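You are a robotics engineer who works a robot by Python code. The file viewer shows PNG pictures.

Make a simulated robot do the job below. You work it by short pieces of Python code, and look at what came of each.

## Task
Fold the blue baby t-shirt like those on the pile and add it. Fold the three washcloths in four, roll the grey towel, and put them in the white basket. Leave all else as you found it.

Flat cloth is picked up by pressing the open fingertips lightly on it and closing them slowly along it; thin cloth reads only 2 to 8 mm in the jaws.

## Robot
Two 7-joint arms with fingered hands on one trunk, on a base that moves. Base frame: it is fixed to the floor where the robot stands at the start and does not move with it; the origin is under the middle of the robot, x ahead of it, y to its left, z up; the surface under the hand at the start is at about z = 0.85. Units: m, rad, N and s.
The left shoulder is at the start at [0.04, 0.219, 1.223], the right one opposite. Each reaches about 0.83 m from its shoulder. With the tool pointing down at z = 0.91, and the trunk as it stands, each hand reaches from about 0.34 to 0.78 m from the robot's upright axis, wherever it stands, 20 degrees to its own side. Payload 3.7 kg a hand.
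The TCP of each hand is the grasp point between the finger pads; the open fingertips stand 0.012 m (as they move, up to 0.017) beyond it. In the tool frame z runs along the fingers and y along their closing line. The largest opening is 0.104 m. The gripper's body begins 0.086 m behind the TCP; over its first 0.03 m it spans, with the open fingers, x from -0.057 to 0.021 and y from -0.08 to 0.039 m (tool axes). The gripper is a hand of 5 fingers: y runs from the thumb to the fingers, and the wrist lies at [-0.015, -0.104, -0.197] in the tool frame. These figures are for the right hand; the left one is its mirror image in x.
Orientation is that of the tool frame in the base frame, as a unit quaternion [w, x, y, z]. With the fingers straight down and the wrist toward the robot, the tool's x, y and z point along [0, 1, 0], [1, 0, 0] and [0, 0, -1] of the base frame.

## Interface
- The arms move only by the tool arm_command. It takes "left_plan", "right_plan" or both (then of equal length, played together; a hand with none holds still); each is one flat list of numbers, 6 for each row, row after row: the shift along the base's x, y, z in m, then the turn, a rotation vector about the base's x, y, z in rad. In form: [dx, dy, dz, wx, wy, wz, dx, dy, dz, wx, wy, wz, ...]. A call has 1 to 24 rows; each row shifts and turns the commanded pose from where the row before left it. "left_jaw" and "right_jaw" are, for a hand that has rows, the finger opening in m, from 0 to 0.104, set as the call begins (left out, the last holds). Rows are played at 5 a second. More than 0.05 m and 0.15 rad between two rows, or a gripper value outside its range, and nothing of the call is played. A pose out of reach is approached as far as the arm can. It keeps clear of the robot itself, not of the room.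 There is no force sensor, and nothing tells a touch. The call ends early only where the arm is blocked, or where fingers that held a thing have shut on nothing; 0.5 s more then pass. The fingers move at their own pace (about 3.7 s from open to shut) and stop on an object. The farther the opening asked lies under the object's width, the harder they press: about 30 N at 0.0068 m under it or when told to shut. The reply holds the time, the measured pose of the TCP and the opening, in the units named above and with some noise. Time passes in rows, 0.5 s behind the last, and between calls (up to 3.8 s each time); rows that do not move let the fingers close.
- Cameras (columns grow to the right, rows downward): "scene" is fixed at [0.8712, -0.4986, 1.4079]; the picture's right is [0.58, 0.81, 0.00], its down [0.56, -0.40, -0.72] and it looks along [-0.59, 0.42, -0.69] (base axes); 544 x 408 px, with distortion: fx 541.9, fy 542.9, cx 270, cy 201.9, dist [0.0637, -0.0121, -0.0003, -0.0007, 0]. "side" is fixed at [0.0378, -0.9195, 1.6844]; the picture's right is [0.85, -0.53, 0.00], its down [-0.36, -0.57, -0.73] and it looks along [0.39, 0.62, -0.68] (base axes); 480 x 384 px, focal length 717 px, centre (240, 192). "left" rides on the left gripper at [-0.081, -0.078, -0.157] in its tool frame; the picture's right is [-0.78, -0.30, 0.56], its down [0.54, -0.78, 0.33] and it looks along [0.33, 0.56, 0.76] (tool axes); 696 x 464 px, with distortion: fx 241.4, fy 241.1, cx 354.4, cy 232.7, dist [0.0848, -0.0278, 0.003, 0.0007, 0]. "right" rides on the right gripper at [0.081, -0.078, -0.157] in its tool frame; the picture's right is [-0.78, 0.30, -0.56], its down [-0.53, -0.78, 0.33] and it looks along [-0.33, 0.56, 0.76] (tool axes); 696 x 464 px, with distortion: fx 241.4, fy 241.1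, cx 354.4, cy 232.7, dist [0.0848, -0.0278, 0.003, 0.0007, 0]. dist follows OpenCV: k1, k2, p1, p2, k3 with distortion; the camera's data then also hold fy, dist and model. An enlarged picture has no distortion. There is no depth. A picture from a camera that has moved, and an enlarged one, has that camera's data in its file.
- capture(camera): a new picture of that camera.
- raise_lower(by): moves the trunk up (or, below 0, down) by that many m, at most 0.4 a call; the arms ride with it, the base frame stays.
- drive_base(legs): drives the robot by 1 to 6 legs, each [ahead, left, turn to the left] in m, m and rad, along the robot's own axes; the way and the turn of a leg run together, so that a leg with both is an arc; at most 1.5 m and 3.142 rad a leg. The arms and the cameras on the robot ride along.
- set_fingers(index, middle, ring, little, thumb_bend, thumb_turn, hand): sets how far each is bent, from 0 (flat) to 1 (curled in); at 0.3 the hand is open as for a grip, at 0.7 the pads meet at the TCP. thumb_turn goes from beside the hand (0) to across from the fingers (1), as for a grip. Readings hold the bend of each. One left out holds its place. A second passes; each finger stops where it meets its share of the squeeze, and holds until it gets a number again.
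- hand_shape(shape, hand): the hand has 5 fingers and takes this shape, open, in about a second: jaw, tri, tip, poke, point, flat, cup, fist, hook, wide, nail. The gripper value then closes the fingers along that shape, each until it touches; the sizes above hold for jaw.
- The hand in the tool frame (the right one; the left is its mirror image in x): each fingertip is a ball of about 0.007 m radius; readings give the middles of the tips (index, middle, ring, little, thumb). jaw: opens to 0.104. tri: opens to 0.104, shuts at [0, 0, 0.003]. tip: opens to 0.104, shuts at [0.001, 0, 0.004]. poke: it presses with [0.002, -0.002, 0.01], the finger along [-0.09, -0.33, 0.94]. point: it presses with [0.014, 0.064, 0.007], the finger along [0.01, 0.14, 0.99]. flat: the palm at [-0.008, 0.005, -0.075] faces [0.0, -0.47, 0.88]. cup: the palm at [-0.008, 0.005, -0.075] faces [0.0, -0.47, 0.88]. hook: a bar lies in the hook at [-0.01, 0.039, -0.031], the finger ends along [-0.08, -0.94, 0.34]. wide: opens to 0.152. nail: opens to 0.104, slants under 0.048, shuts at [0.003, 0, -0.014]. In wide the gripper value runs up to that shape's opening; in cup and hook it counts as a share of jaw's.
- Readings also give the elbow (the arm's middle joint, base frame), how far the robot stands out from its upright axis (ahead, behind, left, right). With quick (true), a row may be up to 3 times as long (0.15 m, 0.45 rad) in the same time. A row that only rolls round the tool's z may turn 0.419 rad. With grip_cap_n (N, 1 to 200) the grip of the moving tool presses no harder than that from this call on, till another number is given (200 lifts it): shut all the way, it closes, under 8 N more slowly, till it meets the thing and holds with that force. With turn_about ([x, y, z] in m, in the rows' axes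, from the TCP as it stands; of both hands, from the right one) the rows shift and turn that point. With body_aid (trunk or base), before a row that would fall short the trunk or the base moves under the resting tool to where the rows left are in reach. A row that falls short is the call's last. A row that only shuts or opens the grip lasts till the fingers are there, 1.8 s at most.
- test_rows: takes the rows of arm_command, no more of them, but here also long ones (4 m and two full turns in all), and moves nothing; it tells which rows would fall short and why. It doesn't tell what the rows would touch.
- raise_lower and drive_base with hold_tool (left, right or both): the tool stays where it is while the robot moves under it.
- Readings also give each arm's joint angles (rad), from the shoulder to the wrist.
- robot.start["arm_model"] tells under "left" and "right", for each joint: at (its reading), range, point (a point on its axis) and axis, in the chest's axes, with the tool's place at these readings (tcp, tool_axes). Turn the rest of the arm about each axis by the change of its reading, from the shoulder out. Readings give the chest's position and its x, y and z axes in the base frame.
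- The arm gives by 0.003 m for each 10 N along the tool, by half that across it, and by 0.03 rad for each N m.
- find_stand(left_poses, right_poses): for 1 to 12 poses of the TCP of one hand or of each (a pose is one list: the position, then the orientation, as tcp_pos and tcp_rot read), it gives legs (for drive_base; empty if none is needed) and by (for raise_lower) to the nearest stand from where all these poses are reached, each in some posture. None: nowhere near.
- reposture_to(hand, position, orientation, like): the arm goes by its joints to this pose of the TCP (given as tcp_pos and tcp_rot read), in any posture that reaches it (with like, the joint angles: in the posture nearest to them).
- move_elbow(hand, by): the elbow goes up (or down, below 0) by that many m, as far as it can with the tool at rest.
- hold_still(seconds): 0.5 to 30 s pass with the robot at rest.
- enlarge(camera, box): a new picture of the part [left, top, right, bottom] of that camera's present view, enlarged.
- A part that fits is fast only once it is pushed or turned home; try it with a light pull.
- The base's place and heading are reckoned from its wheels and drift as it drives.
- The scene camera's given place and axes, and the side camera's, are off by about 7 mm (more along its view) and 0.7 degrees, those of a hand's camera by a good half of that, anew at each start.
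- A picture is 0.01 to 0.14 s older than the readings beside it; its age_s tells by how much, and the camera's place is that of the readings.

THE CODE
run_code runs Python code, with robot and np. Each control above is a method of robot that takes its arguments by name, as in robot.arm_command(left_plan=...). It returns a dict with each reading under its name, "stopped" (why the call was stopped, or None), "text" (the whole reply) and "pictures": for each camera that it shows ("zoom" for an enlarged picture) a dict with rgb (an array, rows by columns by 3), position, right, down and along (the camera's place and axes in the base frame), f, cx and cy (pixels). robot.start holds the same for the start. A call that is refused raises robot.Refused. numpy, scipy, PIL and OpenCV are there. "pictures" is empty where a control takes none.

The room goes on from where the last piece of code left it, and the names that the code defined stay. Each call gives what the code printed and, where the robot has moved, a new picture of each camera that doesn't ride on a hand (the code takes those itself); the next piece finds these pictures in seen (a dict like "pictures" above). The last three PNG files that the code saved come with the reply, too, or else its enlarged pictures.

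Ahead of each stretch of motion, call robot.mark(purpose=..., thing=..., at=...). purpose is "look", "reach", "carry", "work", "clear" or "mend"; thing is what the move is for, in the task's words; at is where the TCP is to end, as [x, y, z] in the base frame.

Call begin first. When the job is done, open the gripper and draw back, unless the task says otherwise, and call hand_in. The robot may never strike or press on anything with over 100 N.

Request:
begin()

```text
The code runs in /workdir/runs/start0.
t: 0.0
left_tcp_pos: [0.428, 0.0024, 0.9689]
left_tcp_rot: [-0.001, 0.704, 0.71, -0.003]
left_opening: 0.1035
left_shape: jaw
left_bend: [0.3, 0.3, 0.3, 0.3, 0.3, 0.97]
left_fingertips: [[-0.0057, 0.0578, 0.0029], [0.0109, 0.059, 0.0038], [0.0278, 0.0599, -0.0004], [0.0435, 0.0576, -0.0193], [-0.0001, -0.0586, 0.0024]]
left_joint angles: [0.738, 0.15, -0.932, 2.053, 0.182, -1.984, 1.014]
left_elbow: [0.262, 0.251, 0.997]
right_tcp_pos: [0.3361, -0.456, 1.0104]
right_tcp_rot: [-0.003, 0.71, 0.705, 0.001]
right_opening: 0.1038
right_shape: jaw
right_bend: [0.3, 0.3, 0.3, 0.3, 0.3, 0.97]
right_fingertips: [[0.0061, 0.058, 0.0025], [-0.0113, 0.059, 0.0042], [-0.0281, 0.0596, -0.0007], [-0.0428, 0.0567, -0.0183], [-0.0002, -0.0595, 0.002]]
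right_joint angles: [0.56, 2.084, -0.96, 2.194, 1.463, -0.449, 0.445]
right_elbow: [-0.0251, -0.504, 1.3481]
trunk travel left (down, up): [-0.46, 0.012]
robot x, y, heading: [-0.0, 0.0022, -0.002]
stands out: [0.5, 0.3, 0.32, 0.57]
chest position: [0.0015, -0.0026, 1.222]
chest axes: [[1.0, 0.0, -0.0011], [0.0, 1.0, 0.0021], [0.0011, -0.0021, 1.0]]
at 0 s; pictures: scene, side
```

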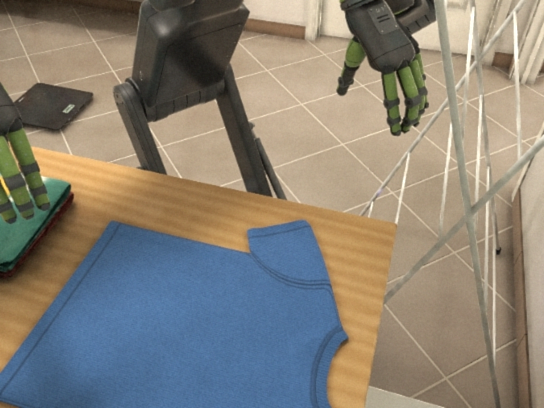

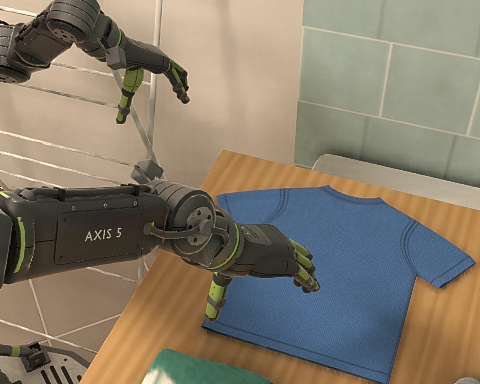

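```python
from PIL import Image
import json
print(robot.start.keys())
def save(p,name):
    Image.fromarray(p['rgb']).save(name)
for c in ['left','right']:
    r=robot.capture(camera=c)
    p=r['pictures'][c]
    print(c,{k:v for k,v in p.items() if k!='rgb'})
    Image.fromarray(p['rgb']).resize((1392,928),Image.LANCZOS).save(c+'.png')
print(robot.start['arm_model'])
print({k:{kk:vv for kk,vv in v.items() if kk!='rgb'} for k,v in robot.start['pictures'].items()})
```

```text
dict_keys(['stopped', 'text', 't', 'left_tcp_pos', 'left_tcp_rot', 'left_opening', 'left_shape', 'left_bend', 'left_fingertips', 'left_joint angles', 'left_elbow', 'right_tcp_pos', 'right_tcp_rot', 'right_opening', 'right_shape', 'right_bend', 'right_fingertips', 'right_joint angles', 'right_elbow', 'trunk travel left (down, up)', 'robot x, y, heading', 'stands out', 'chest position', 'chest axes', 'pictures', 'arm_model'])
left {'position': array([ 0.3518, -0.0794,  1.1259]), 'right': array([-0.2925, -0.7806, -0.5524]), 'down': array([-0.7823,  0.5275, -0.3313]), 'along': array([ 0.55  ,  0.3352, -0.765 ]), 'f': 241.4, 'cx': 354.4, 'cy': 232.7, 'fy': 241.1, 'dist': array([ 0.0848, -0.0278,  0.003 ,  0.0007,  0.    ]), 'model': 'radial', 'age_s': 0.03}
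right {'position': array([ 0.2586, -0.3767,  1.1688]), 'right': array([ 0.2909, -0.7816,  0.5518]), 'down': array([-0.7818, -0.5267, -0.3337]), 'along': array([ 0.5515, -0.3343, -0.7642]), 'f': 241.4, 'cx': 354.4, 'cy': 232.7, 'fy': 241.1, 'dist': array([ 0.0848, -0.0278,  0.003 ,  0.0007,  0.    ]), 'model': 'radial', 'age_s': 0.045}
{'left': {'at': [0.73897, 0.14975, -0.93201, 2.05286, 0.18204, -1.98444, 1.01386], 'range': [[-1.15192, 2.96706], [-0.40143, 2.56563], [-2.56563, 2.56563], [0.03491, 2.51327], [-2.86234, 2.86234], [-2.00713, 2.00713], [-3.00197, 3.00197]], 'point': [[0.0386, 0.1531, 0.0003], [0.0386, 0.2217, 0.0002], [0.1021, 0.2357, -0.0693], [0.2606, 0.2526, -0.2252], [0.2915, 0.1756, -0.1774], [0.3219, 0.0221, -0.0543], [0.3549, 0.022, -0.0983]], 'axis': [[0.0, -1.0, 0.0021], [0.7385, 0.0014, 0.6743], [-0.6668, -0.1477, 0.7305], [-0.5329, -0.5908, -0.6058], [-0.1526, 0.7713, -0.6179], [-0.6747, -0.5381, -0.5051], [-0.5999, 0.0012, 0.8001]], 'slides': [False, False, False, False, False, False, False], 'tcp': [0.426, 0.0064, -0.2517], 'tool_axes': [[-0.0083, 0.9999, -0.0078], [1.0, 0.0083, -0.0024], [-0.0024, -0.0078, -1.0]]}, 'right': {'at': [0.56112, 2.08357, -0.95958, 2.1937, 1.46293, -0.44785, 0.44436], 'range': [[-1.15192, 2.96706], [-0.40143, 2.56563], [-2.56563, 2.56563], [0.03491, 2.51327], [-2.86234, 2.86234], [-2.00713, 2.00713], [-3.00197, 3.00197]], 'point': [[0.0386, -0.1481, 0.0009], [0.0386, -0.2166, 0.0011], [0.0138, -0.2995, 0.0408], [-0.027, -0.5008, 0.1274], [0.0591, -0.5027, 0.0853], [0.2295, -0.4667, -0.0112], [0.2626, -0.4668, -0.0551]], 'axis': [[0.0, -1.0, 0.0021], [-0.8461, -0.0011, -0.533], [-0.2615, -0.8705, 0.4169], [0.4264, 0.2833, 0.859], [0.8559, 0.181, -0.4845], [0.3369, -0.9058, 0.2569], [0.6016, -0.0028, -0.7988]], 'slides':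 [False, False, False, False, False, False, False], 'tcp': [0.334, -0.452, -0.2084], 'tool_axes': [[0.0071, 1.0, 0.0019], [1.0, -0.0071, -0.0003], [-0.0003, 0.0019, -1.0]]}}
{'scene': {'position': array([ 0.8712, -0.4986,  1.4079]), 'right': array([0.5834, 0.8122, 0.    ]), 'down': array([ 0.563 , -0.4044, -0.7208]), 'along': array([-0.5854,  0.4205, -0.6932]), 'f': 541.9, 'cx': 270.0, 'cy': 201.9, 'fy': 542.9, 'dist': array([ 0.0637, -0.0121, -0.0003, -0.0007,  0.    ]), 'model': 'radial', 'age_s': 0.089}, 'right': {'position': array([ 0.2586, -0.3767,  1.1688]), 'right': array([ 0.2909, -0.7816,  0.5518]), 'down': array([-0.7818, -0.5267, -0.3337]), 'along': array([ 0.5515, -0.3343, -0.7642]), 'f': 241.4, 'cx': 354.4, 'cy': 232.7, 'fy': 241.1, 'dist': array([ 0.0848, -0.0278,  0.003 ,  0.0007,  0.    ]), 'model': 'radial', 'age_s': 0.045}, 'left': {'position': array([ 0.3518, -0.0794,  1.1259]), 'right': array([-0.2925, -0.7806, -0.5524]), 'down': array([-0.7823,  0.5275, -0.3313]), 'along': array([ 0.55  ,  0.3352, -0.765 ]), 'f': 241.4, 'cx': 354.4, 'cy': 232.7, 'fy': 241.1, 'dist': array([ 0.0848, -0.0278,  0.003 ,  0.0007,  0.    ]), 'model': 'radial', 'age_s': 0.03}, 'side': {'position': array([ 0.0378, -0.9195,  1.6844]), 'right': array([ 0.8478, -0.5303,  0.    ]), 'down': array([-0.3597, -0.575 , -0.7349]), 'along': array([ 0.3897,  0.623 , -0.6782]), 'f': 716.6, 'cx': 240.0, 'cy': 192.0, 'age_s': 0.059}}
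at 0 s; pictures: left.png, right.png
```

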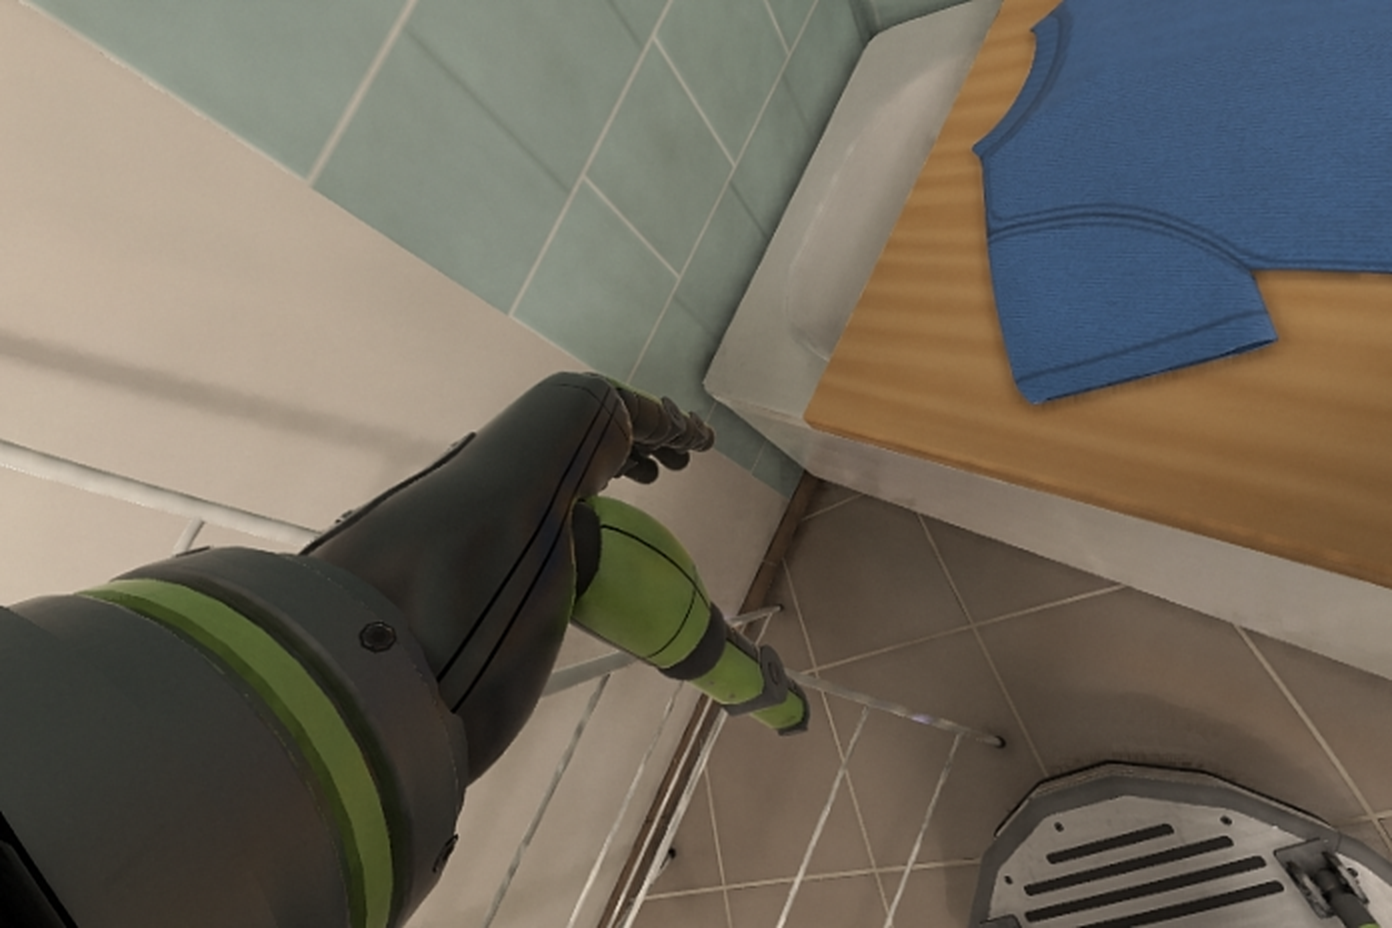

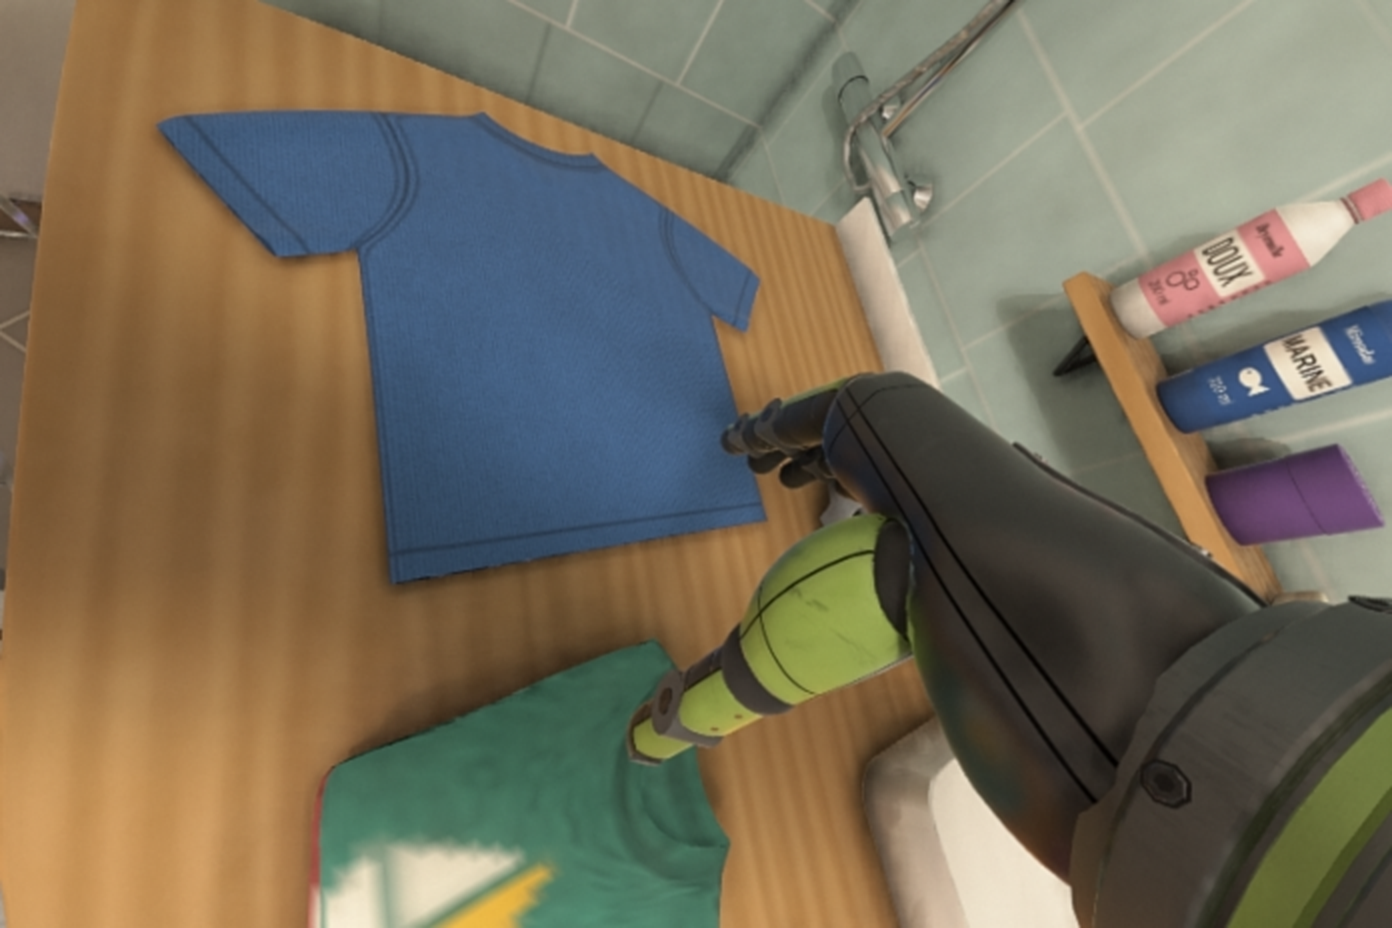

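```python
import cv2
from scipy.spatial.transform import Rotation as Rot
def proj(p,P):
    P=np.asarray(P,float); sh=P.shape[:-1]; P=P.reshape(-1,3)-p['position']
    x=P@p['right'];y=P@p['down'];z=P@p['along']
    zz=np.where(z>1e-3,z,np.nan)
    x=x/zz;y=y/zz
    if p.get('dist') is not None:
        k1,k2,p1,p2,k3=p['dist']; r2=x*x+y*y
        r2=np.where(r2>3.2,np.nan,r2)
        k=1+k1*r2+k2*r2*r2+k3*r2**3
        x,y=x*k+2*p1*x*y+p2*(r2+2*x*x), y*k+p1*(r2+2*y*y)+2*p2*x*y
    return np.stack([p['cx']+p['f']*x,p['cy']+p.get('fy',p['f'])*y],-1).reshape(sh+(2,))
def ray(p,u,v):
    x=(u-p['cx'])/p['f'];y=(v-p['cy'])/p.get('fy',p['f'])
    if p.get('dist') is not None:
        k1,k2,p1,p2,k3=p['dist']; x0,y0=x,y
        for i in range(50):
            r2=x*x+y*y;k=1+k1*r2+k2*r2*r2+k3*r2**3
            x=(x0-2*p1*x*y-p2*(r2+2*x*x))/k; y=(y0-p1*(r2+2*y*y)-2*p2*x*y)/k
    d=x*p['right']+y*p['down']+p['along']
    return d/np.linalg.norm(d)
def hit(p,u,v,z=0.85):
    d=ray(p,u,v); return p['position']+d*(z-p['position'][2])/d[2]
def tri(obs):
    A=np.zeros((3,3));b=np.zeros(3)
    for p,u,v in obs:
        d=ray(p,u,v);M=np.eye(3)-np.outer(d,d);A+=M;b+=M@p['position']
    X=np.linalg.solve(A,b)
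    return X,[round(float(np.linalg.norm(np.cross(X-p['position'],ray(p,u,v)))),4) for p,u,v in obs]
def ortho(p,xr,yr,z=0.85,res=0.001,grid=0.05):
    # up = +x, left = +y
    xs=np.arange(xr[1],xr[0],-res);ys=np.arange(yr[1],yr[0],-res)
    X,Y=np.meshgrid(xs,ys,indexing='ij')
    uv=np.nan_to_num(proj(p,np.stack([X,Y,np.full_like(X,z)],-1)),nan=-10).astype(np.float32)
    im=cv2.remap(p['rgb'],uv[...,0],uv[...,1],cv2.INTER_CUBIC)
    if grid:
        ov=im.copy()
        for x in np.arange(np.ceil(xr[0]/grid)*grid,xr[1],grid):
            r=int(round((xr[1]-x)/res));cv2.line(ov,(0,r),(im.shape[1],r),(255,255,255),1)
        for y in np.arange(np.ceil(yr[0]/grid)*grid,yr[1],grid):
            c=int(round((yr[1]-y)/res));cv2.line(ov,(c,0),(c,im.shape[0]),(255,255,255),1)
        im=cv2.addWeighted(im,0.75,ov,0.25,0)
        for x in np.arange(np.ceil(xr[0]/grid)*grid,xr[1],grid):
            r=int(round((xr[1]-x)/res));cv2.putText(im,'%.2f'%x,(0,r),0,0.4,(255,255,0),1)
        for y in np.arange(np.ceil(yr[0]/grid)*grid,yr[1],grid):
            c=int(round((yr[1]-y)/res));cv2.putText(im,'%.2f'%y,(c-15,10),0,0.35,(255,255,0),1)
    return im
def sv(im,name,s=1):
    I=Image.fromarray(im)
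    if s!=1: I=I.resize((int(I.width*s),int(I.height*s)),Image.LANCZOS)
    I.save(name)
def cap(c): return robot.capture(camera=c)['pictures'][c]
S0={c:cap(c) for c in ['scene','side','left','right']}
a=[ortho(S0[c],(0.15,1.0),(-0.8,0.1)) for c in S0]
sv(np.hstack(a[:2]),'a.png');sv(np.hstack(a[2:]),'b.png')
```

```text
at 0 s; pictures: a.png, b.png
```

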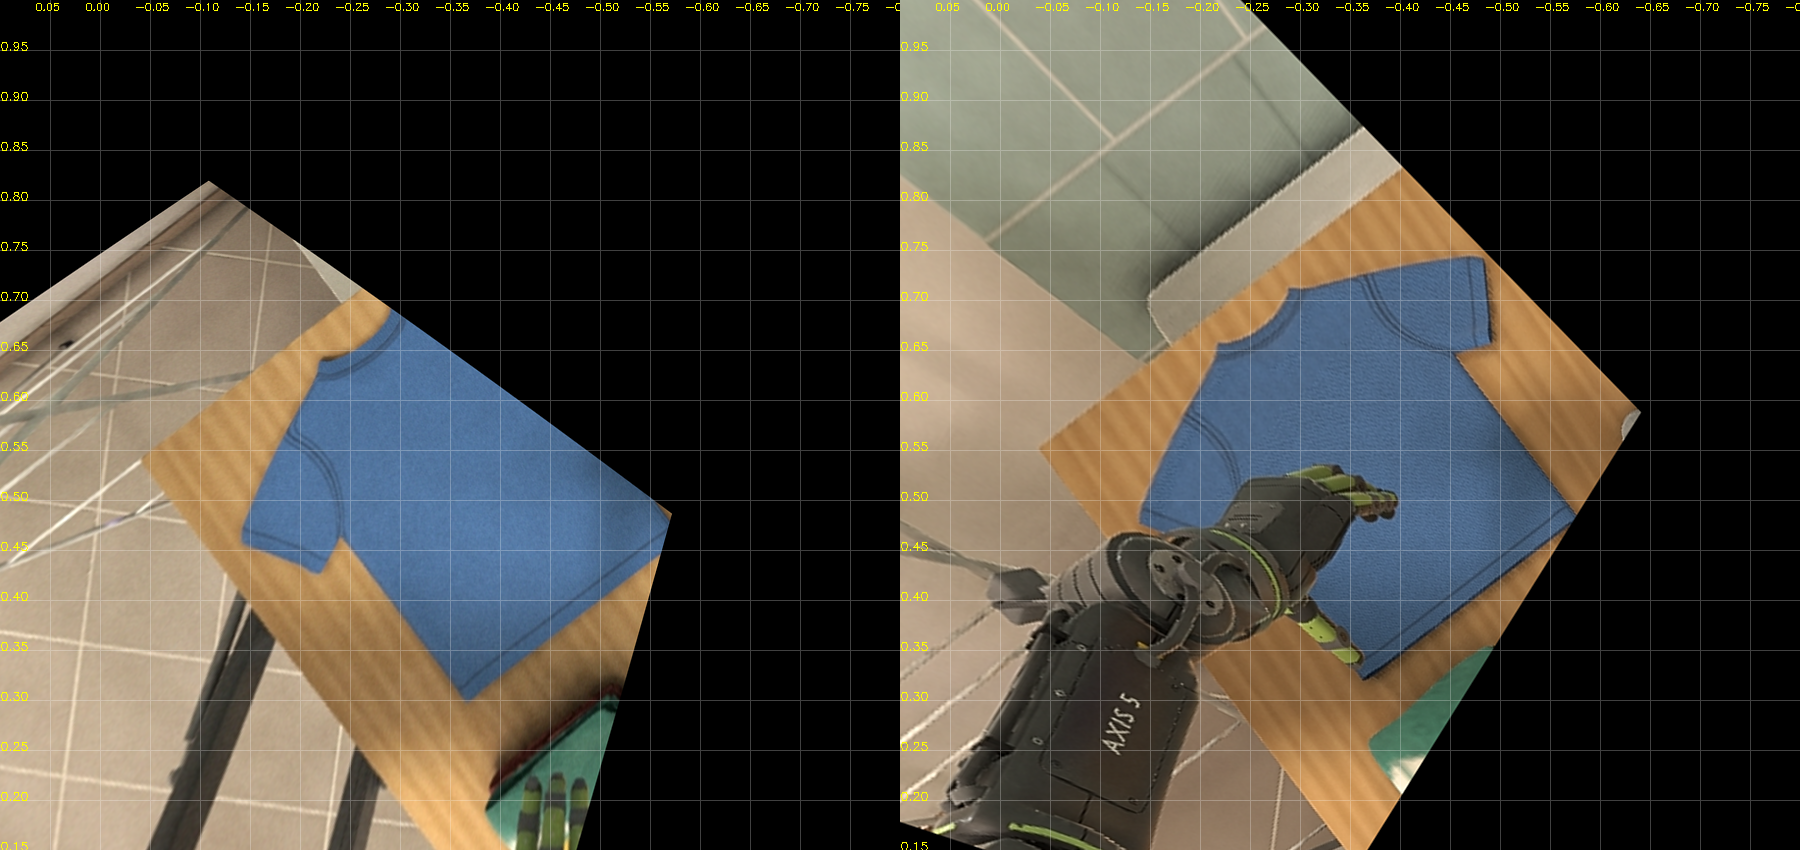

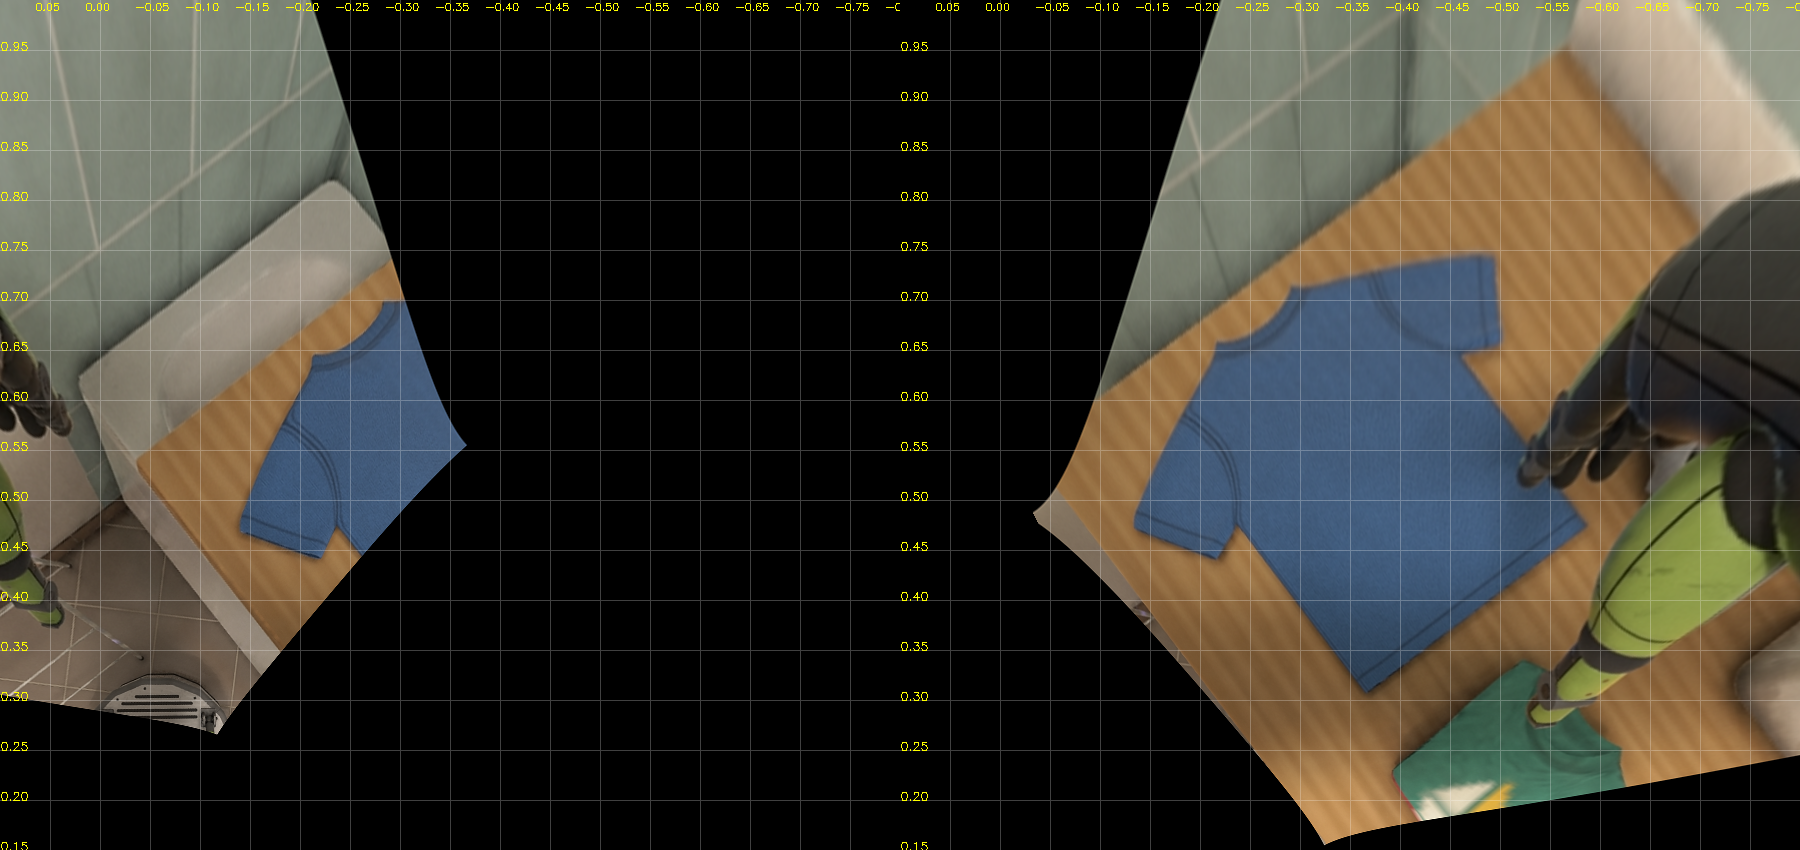

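```python
a=[ortho(S0[c],(-0.9,1.0),(-0.7,1.0),z=0.0,res=0.002,grid=0.2) for c in ['scene','left']]
sv(np.hstack(a),'a.png')
sv(S0['scene']['rgb'],'b.png',2.5)
sv(S0['side']['rgb'],'c.png',2.5)
```

```text
at 0 s; pictures: a.png, b.png, c.png
```

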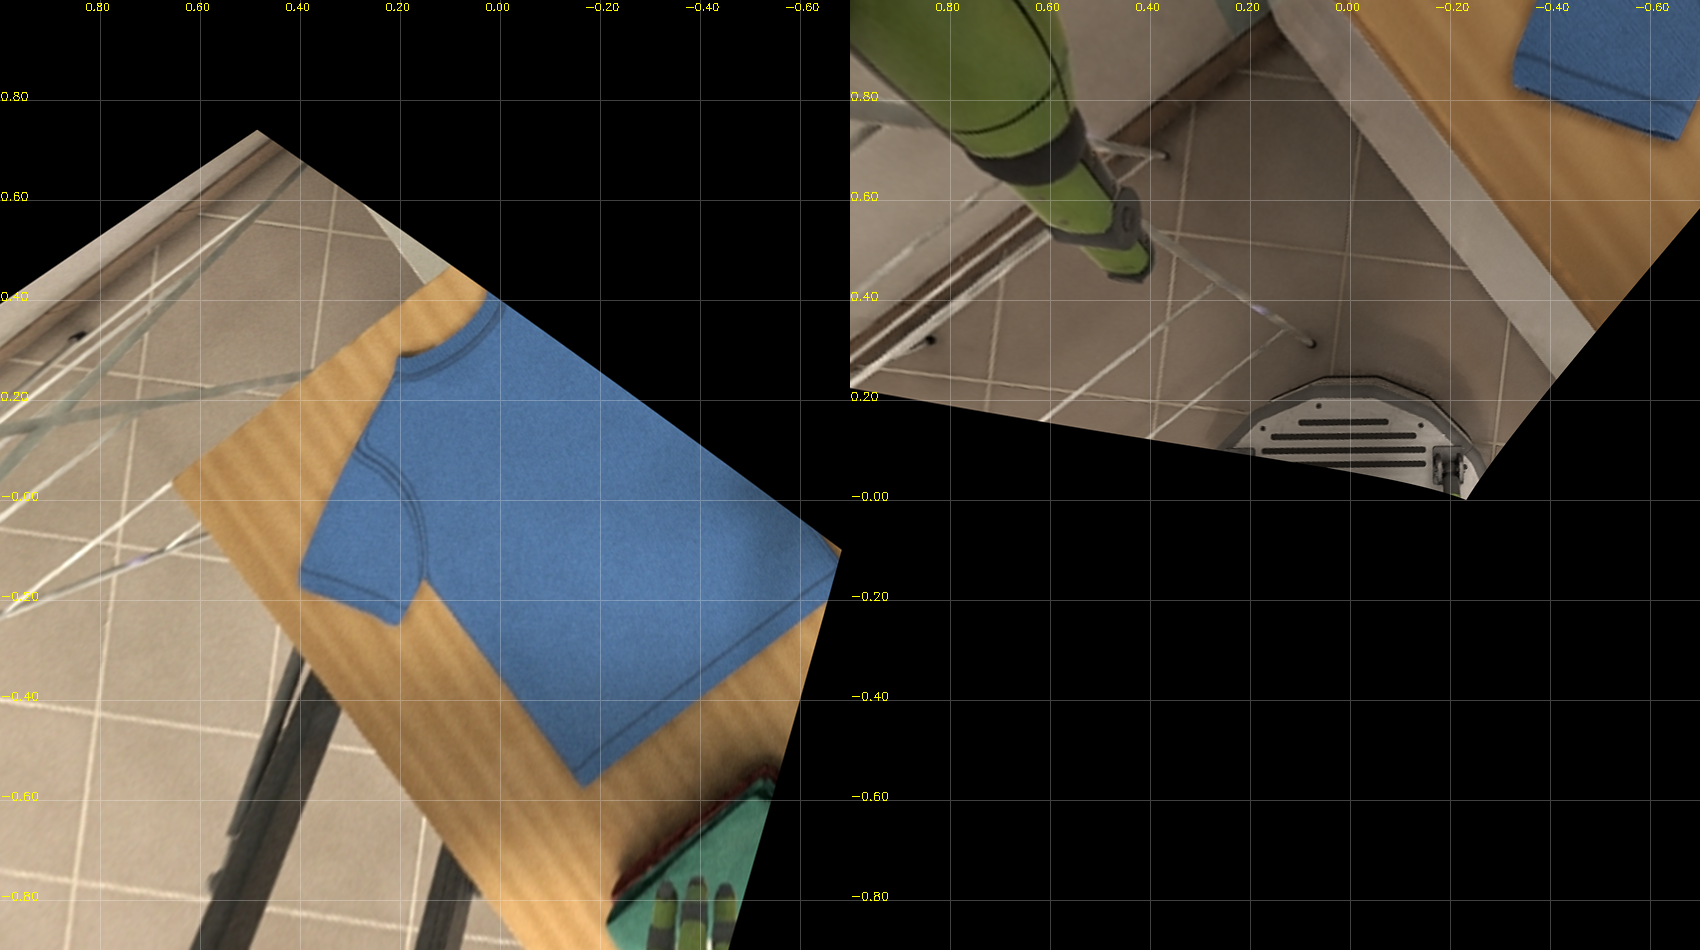

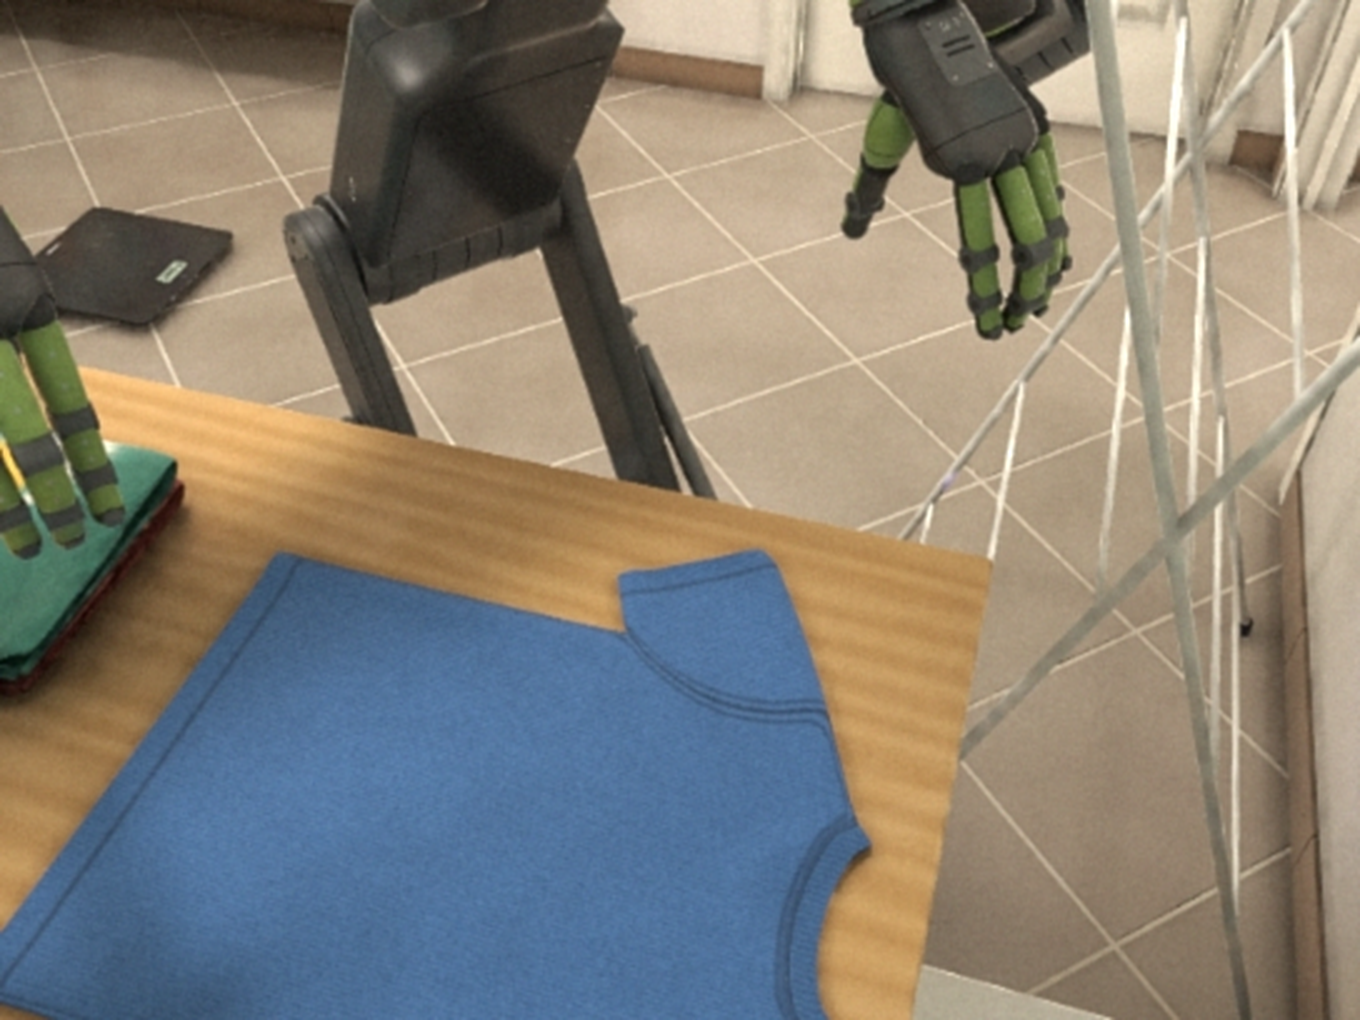

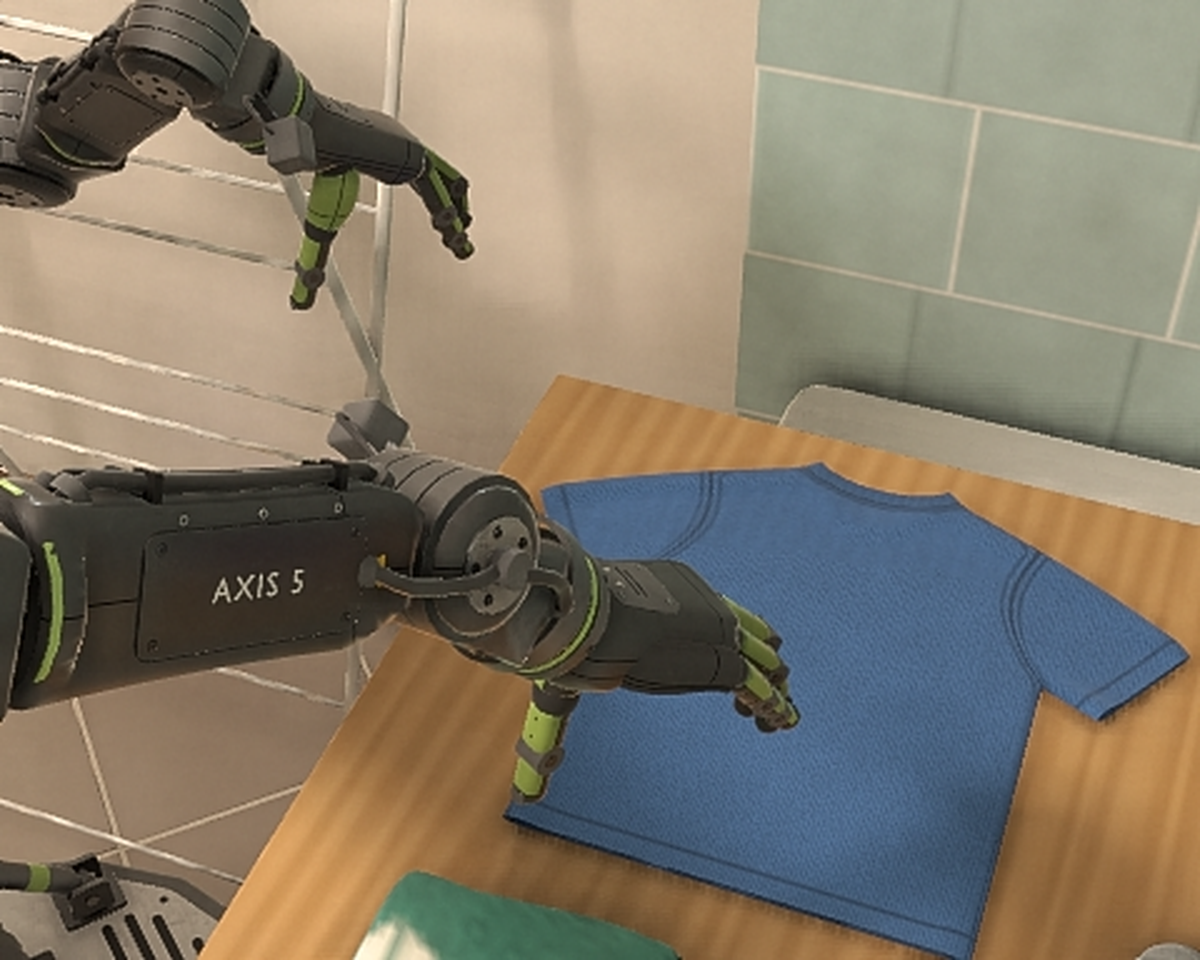

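```python
sc=S0['scene'];sd=S0['side'];L=S0['left'];R=S0['right']
# table corner and shirt points triangulated
print('corner',tri([(sc,992/2.5,560/2.5),(sd,560/2.5,375/2.5),(L,805/2,418/2)]))
print('neckL',tri([(sc,872/2.5,850/2.5),(sd,820/2.5,463/2.5),(L,973/2,150/2),(R,485/2,113/2)]))
print('hemL',tri([(sc,278/2.5,552/2.5),(sd,503/2.5,815/2.5),(R,393/2,583/2)]))
print('sleeve',tri([(sc,620/2.5,574/2.5),(L,1278/2,340/2),(R,277/2,256/2)]))
e1=hit(sc,992/2.5,560/2.5);e2=hit(sc,85/2.5,368/2.5);print(e1,e2,np.degrees(np.arctan2(*(e1-e2)[[1,0]]))-90)
e1=hit(L,805/2,418/2);e2=hit(L,1390/2,582/2);print(e1,e2,np.degrees(np.arctan2(*(e1-e2)[[1,0]]))-90)
e1=hit(R,76/2,0);e2=hit(R,0,800/2);print(e1,e2,np.degrees(np.arctan2(*(e1-e2)[[1,0]]))-90)
TH=np.radians(-52.5)
RT=Rot.from_euler('z',TH).as_matrix()   # table -> base
def toT(P): return np.asarray(P)@RT
def toB(P): return np.asarray(P)@RT.T
def hitU(p,u,v,U):
    d=toT(ray(p,u,v));o=toT(p['position']);return o+d*(U-o[0])/d[0]
print('feet',toT(hit(L,1000/2,742/2,0)),toT(hit(L,780/2,608/2,0)),toT(hit(L,672/2,853/2,0)),toT(hit(sc,1246/2.5,628/2.5,0)))
for n,pts,U in [('A',[(1095,0),(1175,535),(1250,1020)],.13),('B',[(960,760),(1360,350)],.13),('C',[(905,540),(1020,380),(1190,150),(1310,10)],-.47),('D',[(1183,20),(1246,628)],-.47)]:
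    print(n,[hitU(sc,u/2.5,v/2.5,U).round(2) for u,v in pts])
for pts in [[(400,0),(375,380),(350,700)],[(285,180),(375,380)]]:
    print([hitU(sd,u/2.5,v/2.5,.13).round(2) for u,v in pts])
print(toT(robot.start['left_elbow']),toT(robot.start['left_tcp_pos']))
```

```text
corner (array([ 0.54470724, -0.04004123,  0.84963367]), [0.0027, 0.0077, 0.0062])
neckL (array([ 0.64881117, -0.2197938 ,  0.85175287]), [0.0056, 0.0054, 0.0087, 0.0048])
hemL (array([ 0.31133028, -0.36905894,  0.86128582]), [0.0003, 0.0056, 0.0056])
sleeve (array([ 0.43688081, -0.21975303,  0.85751996]), [0.0038, 0.0038, 0.0006])
[ 0.54189012 -0.04023992  0.85      ] [ 0.07031319 -0.39850348  0.85      ] -52.7755577470153
[ 0.5381066  -0.03728839  0.85      ] [ 0.3499684  -0.18142907  0.85      ] -52.54274036822913
[ 0.51292154 -0.05598373  0.85      ] [ 0.19129513 -0.30078521  0.85      ] -52.72392557322942
feet [0.12947329 0.2926035  0.        ] [0.12389698 0.76804569 0.        ] [-0.47070812  0.76269452  0.        ] [-0.46890444  0.77575146  0.        ]
A [array([0.13, 0.4 , 1.07]), array([0.13, 0.54, 0.69]), array([0.13, 0.76, 0.05])]
B [array([0.13, 0.43, 0.36]), array([0.13, 0.6 , 0.87])]
C [array([-0.47,  0.31,  0.03]), array([-0.47,  0.41,  0.35]), array([-0.47,  0.53,  0.68]), array([-0.47,  0.6 ,  0.83])]
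D [array([-0.47,  0.49,  0.81]), array([-0.47,  0.78, -0.  ])]
[array([0.13, 0.67, 0.98]), array([0.13, 0.56, 0.66]), array([0.13, 0.45, 0.35])]
[array([0.13, 0.46, 0.94]), array([0.13, 0.56, 0.66])]
[-0.03963619  0.36065769  0.997     ] [0.25864584 0.34101626 0.9689    ]
at 0 s; pictures: none, as the robot has not moved
```

```python
def zoom(c,box,name=None):
    p=robot.enlarge(camera=c,box=box)['pictures']['zoom']
    if name: sv(p['rgb'],name)
    return p
z1=zoom('scene',[0,160,120,290],'a.png')
z2=zoom('right',[140,300,400,464],'b.png')
z3=zoom('side',[130,300,330,384],'c.png')
print(z1['rgb'].shape,z2['rgb'].shape,z3['rgb'].shape,{k:v for k,v in z1.items() if k!='rgb'})
```

```text
(410, 544, 3) (460, 696, 3) (384, 480, 3) {'position': array([ 0.8712, -0.4986,  1.4079]), 'right': array([0.5834, 0.8122, 0.    ]), 'down': array([ 0.563 , -0.4044, -0.7208]), 'along': array([-0.5854,  0.4205, -0.6932]), 'f': 1721.7, 'cx': 865.4, 'cy': 132.1, 'age_s': 0.089}
at 0 s; pictures: a.png, b.png, c.png
```

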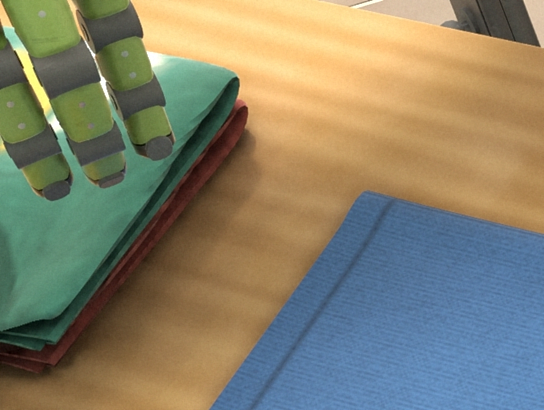

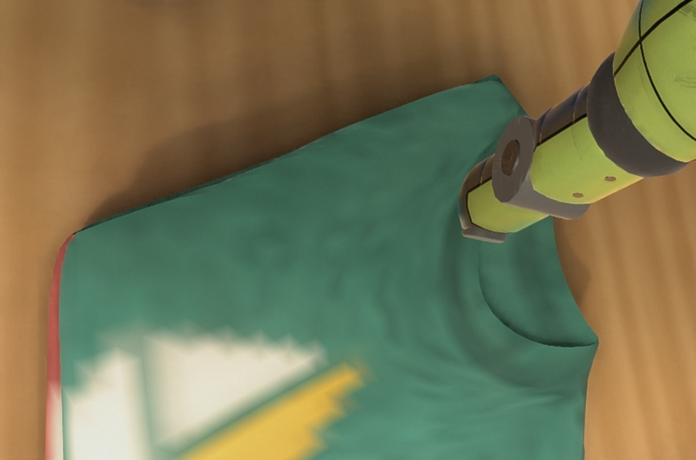

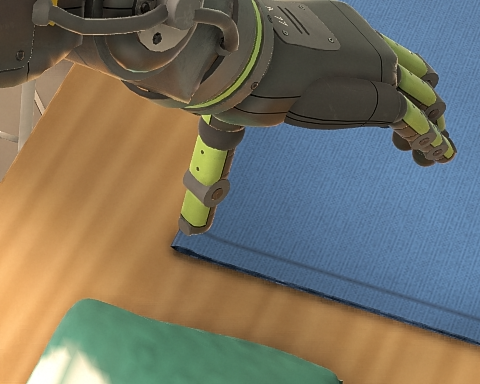

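```python
from scipy.optimize import least_squares
def sym(p,a,b):
    f=lambda q:np.r_[proj(p,[q[0],-q[1],q[2]])-a,proj(p,[q[0],q[1],q[2]])-b]
    r=least_squares(f,[0.1,0.1,0.7]);return r.x.round(3),r.fun.round(1)
print(sym(sc,np.array([380,305])/2.5,np.array([560,228])/2.5))
print(sym(sc,np.array([405,75])/2.5,np.array([620,25])/2.5))
print(sym(sc,np.array([392,430])/2.5,np.array([610,350])/2.5))
print('pile near-left',[toT(x) if i==0 else x for i,x in enumerate(tri([(z1,238,75),(z2,76,233),(z3,88,298)]))])
print('pile far-left',[toT(x) if i==0 else x for i,x in enumerate(tri([(z1,57,320),(z2,497,76)]))])
def orthoT(p,ur,vr,z=0.85,res=0.001,grid=0.05):
    q=dict(p)
    for k in ['position','right','down','along']: q[k]=toT(p[k])
    return ortho(q,ur,vr,z,res,grid)
sv(np.hstack([orthoT(S0[c],(0.3,1.05),(-0.3,0.45),z=0.855) for c in ['right','side']]),'a.png')
sv(orthoT(R,(0.35,0.7),(-0.3,0.05),z=0.885,res=0.0005),'b.png')
```

```text
(array([-0.165,  0.103,  0.646]), array([-0.6, -1.6,  0.6,  1.7]))
(array([-0.038,  0.097,  0.918]), array([ 0.8,  2.8, -0.9, -3. ]))
(array([-0.125,  0.128,  0.518]), array([ 0.9,  2.1, -0.9, -2.2]))
pile near-left [array([ 0.45976191, -0.04762866,  0.89257075]), [0.0014, 0.0086, 0.0089]]
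pile far-left [array([ 0.60184731, -0.04411083,  0.88737523]), [0.0027, 0.0027]]
at 0 s; pictures: a.png, b.png
```

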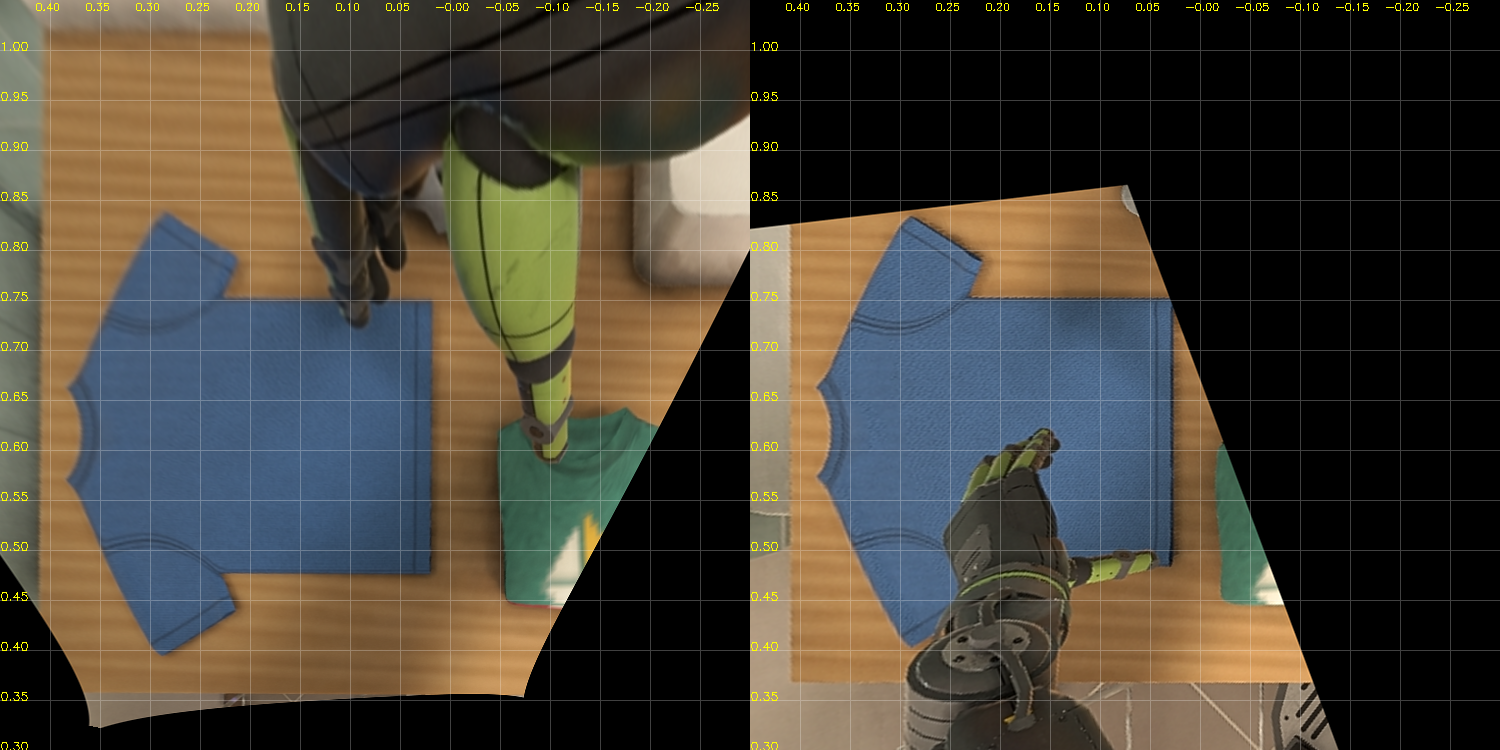

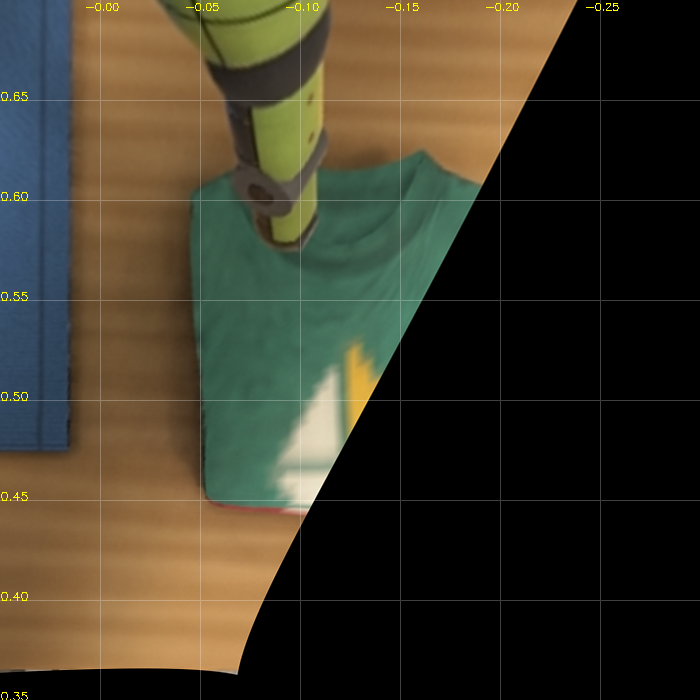

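```python
print([hitU(L,u/2,v/2,.13).round(2) for u,v in [(0,455),(310,540)]],[hitU(L,u/2,v/2,.13).round(2) for u,v in [(550,690),(630,660)]])
AM=robot.start['arm_model']
def fk(h,q):
    m=AM[h];Rm=np.eye(3);t=np.zeros(3);pts=[]
    for i in range(7):
        p=np.array(m['point'][i]);a=np.array(m['axis'][i]);a=a/np.linalg.norm(a)
        pts.append(Rm@p+t)
        Ri=Rot.from_rotvec(a*(q[i]-m['at'][i])).as_matrix()
        t=Rm@(p-Ri@p)+t;Rm=Rm@Ri
    return Rm@np.array(m['tcp'])+t,Rm@np.array(m['tool_axes']).T,np.array(pts)
print(fk('left',robot.start['left_joint angles']))
r=robot.test_rows(left_plan=[0.1,0.1,0,0,0,0]);print(r['text']);print(r.keys())
r=robot.find_stand(left_poses=[list(toB([0.42,0.27,0.865]))+list((Rot.from_euler('z',TH)*Rot.from_quat([.7071,.7071,0,0])).as_quat()[[3,0,1,2]]),list(toB([0.81,0.27,0.865]))+list((Rot.from_euler('z',TH)*Rot.from_quat([.7071,.7071,0,0])).as_quat()[[3,0,1,2]])],right_poses=[list(toB([0.49,0.04,0.865]))+list((Rot.from_euler('z',TH)*Rot.from_quat([.7071,.7071,0,0])).as_quat()[[3,0,1,2]]),list(toB([0.74,0.04,0.865]))+list((Rot.from_euler('z',TH)*Rot.from_quat([.7071,.7071,0,0])).as_quat()[[3,0,1,2]])])
print(r['text'])
```

```text
[array([0.13, 0.69, 1.13]), array([0.13, 0.64, 0.99])] [array([0.13, 0.46, 0.9 ]), array([0.13, 0.49, 0.79])]
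(array([ 0.425826  ,  0.00641328, -0.25204781]), array([[-0.00830848,  0.99999829, -0.00301868],
       [ 0.99989782,  0.00830284, -0.00807141],
       [-0.00806624, -0.00302096, -0.99999617]]), array([[ 3.86000000e-02,  1.53100000e-01,  3.00000000e-04],
       [ 3.86000427e-02,  2.21700000e-01,  1.99999979e-04],
       [ 1.02030243e-01,  2.35723405e-01, -6.93589953e-02],
       [ 2.60376182e-01,  2.52678701e-01, -2.25409473e-01],
       [ 2.91325375e-01,  1.75676512e-01, -1.77644839e-01],
       [ 3.21848096e-01,  2.21664957e-02, -5.45877033e-02],
       [ 3.54820863e-01,  2.20546682e-02, -9.86080864e-02]]))
every row is in reach
left fingertips at the last pose, as now bent (base frame): [[0.585, 0.098, 0.967], [0.586, 0.115, 0.966], [0.587, 0.132, 0.97], [0.584, 0.147, 0.988], [0.468, 0.103, 0.968]]
dict_keys(['stopped', 'text', 'every row is in reach', 'left fingertips at the last pose, as now bent (base frame)', 'pictures'])
legs: None
by: None
at 0 s; pictures: scene, side
```

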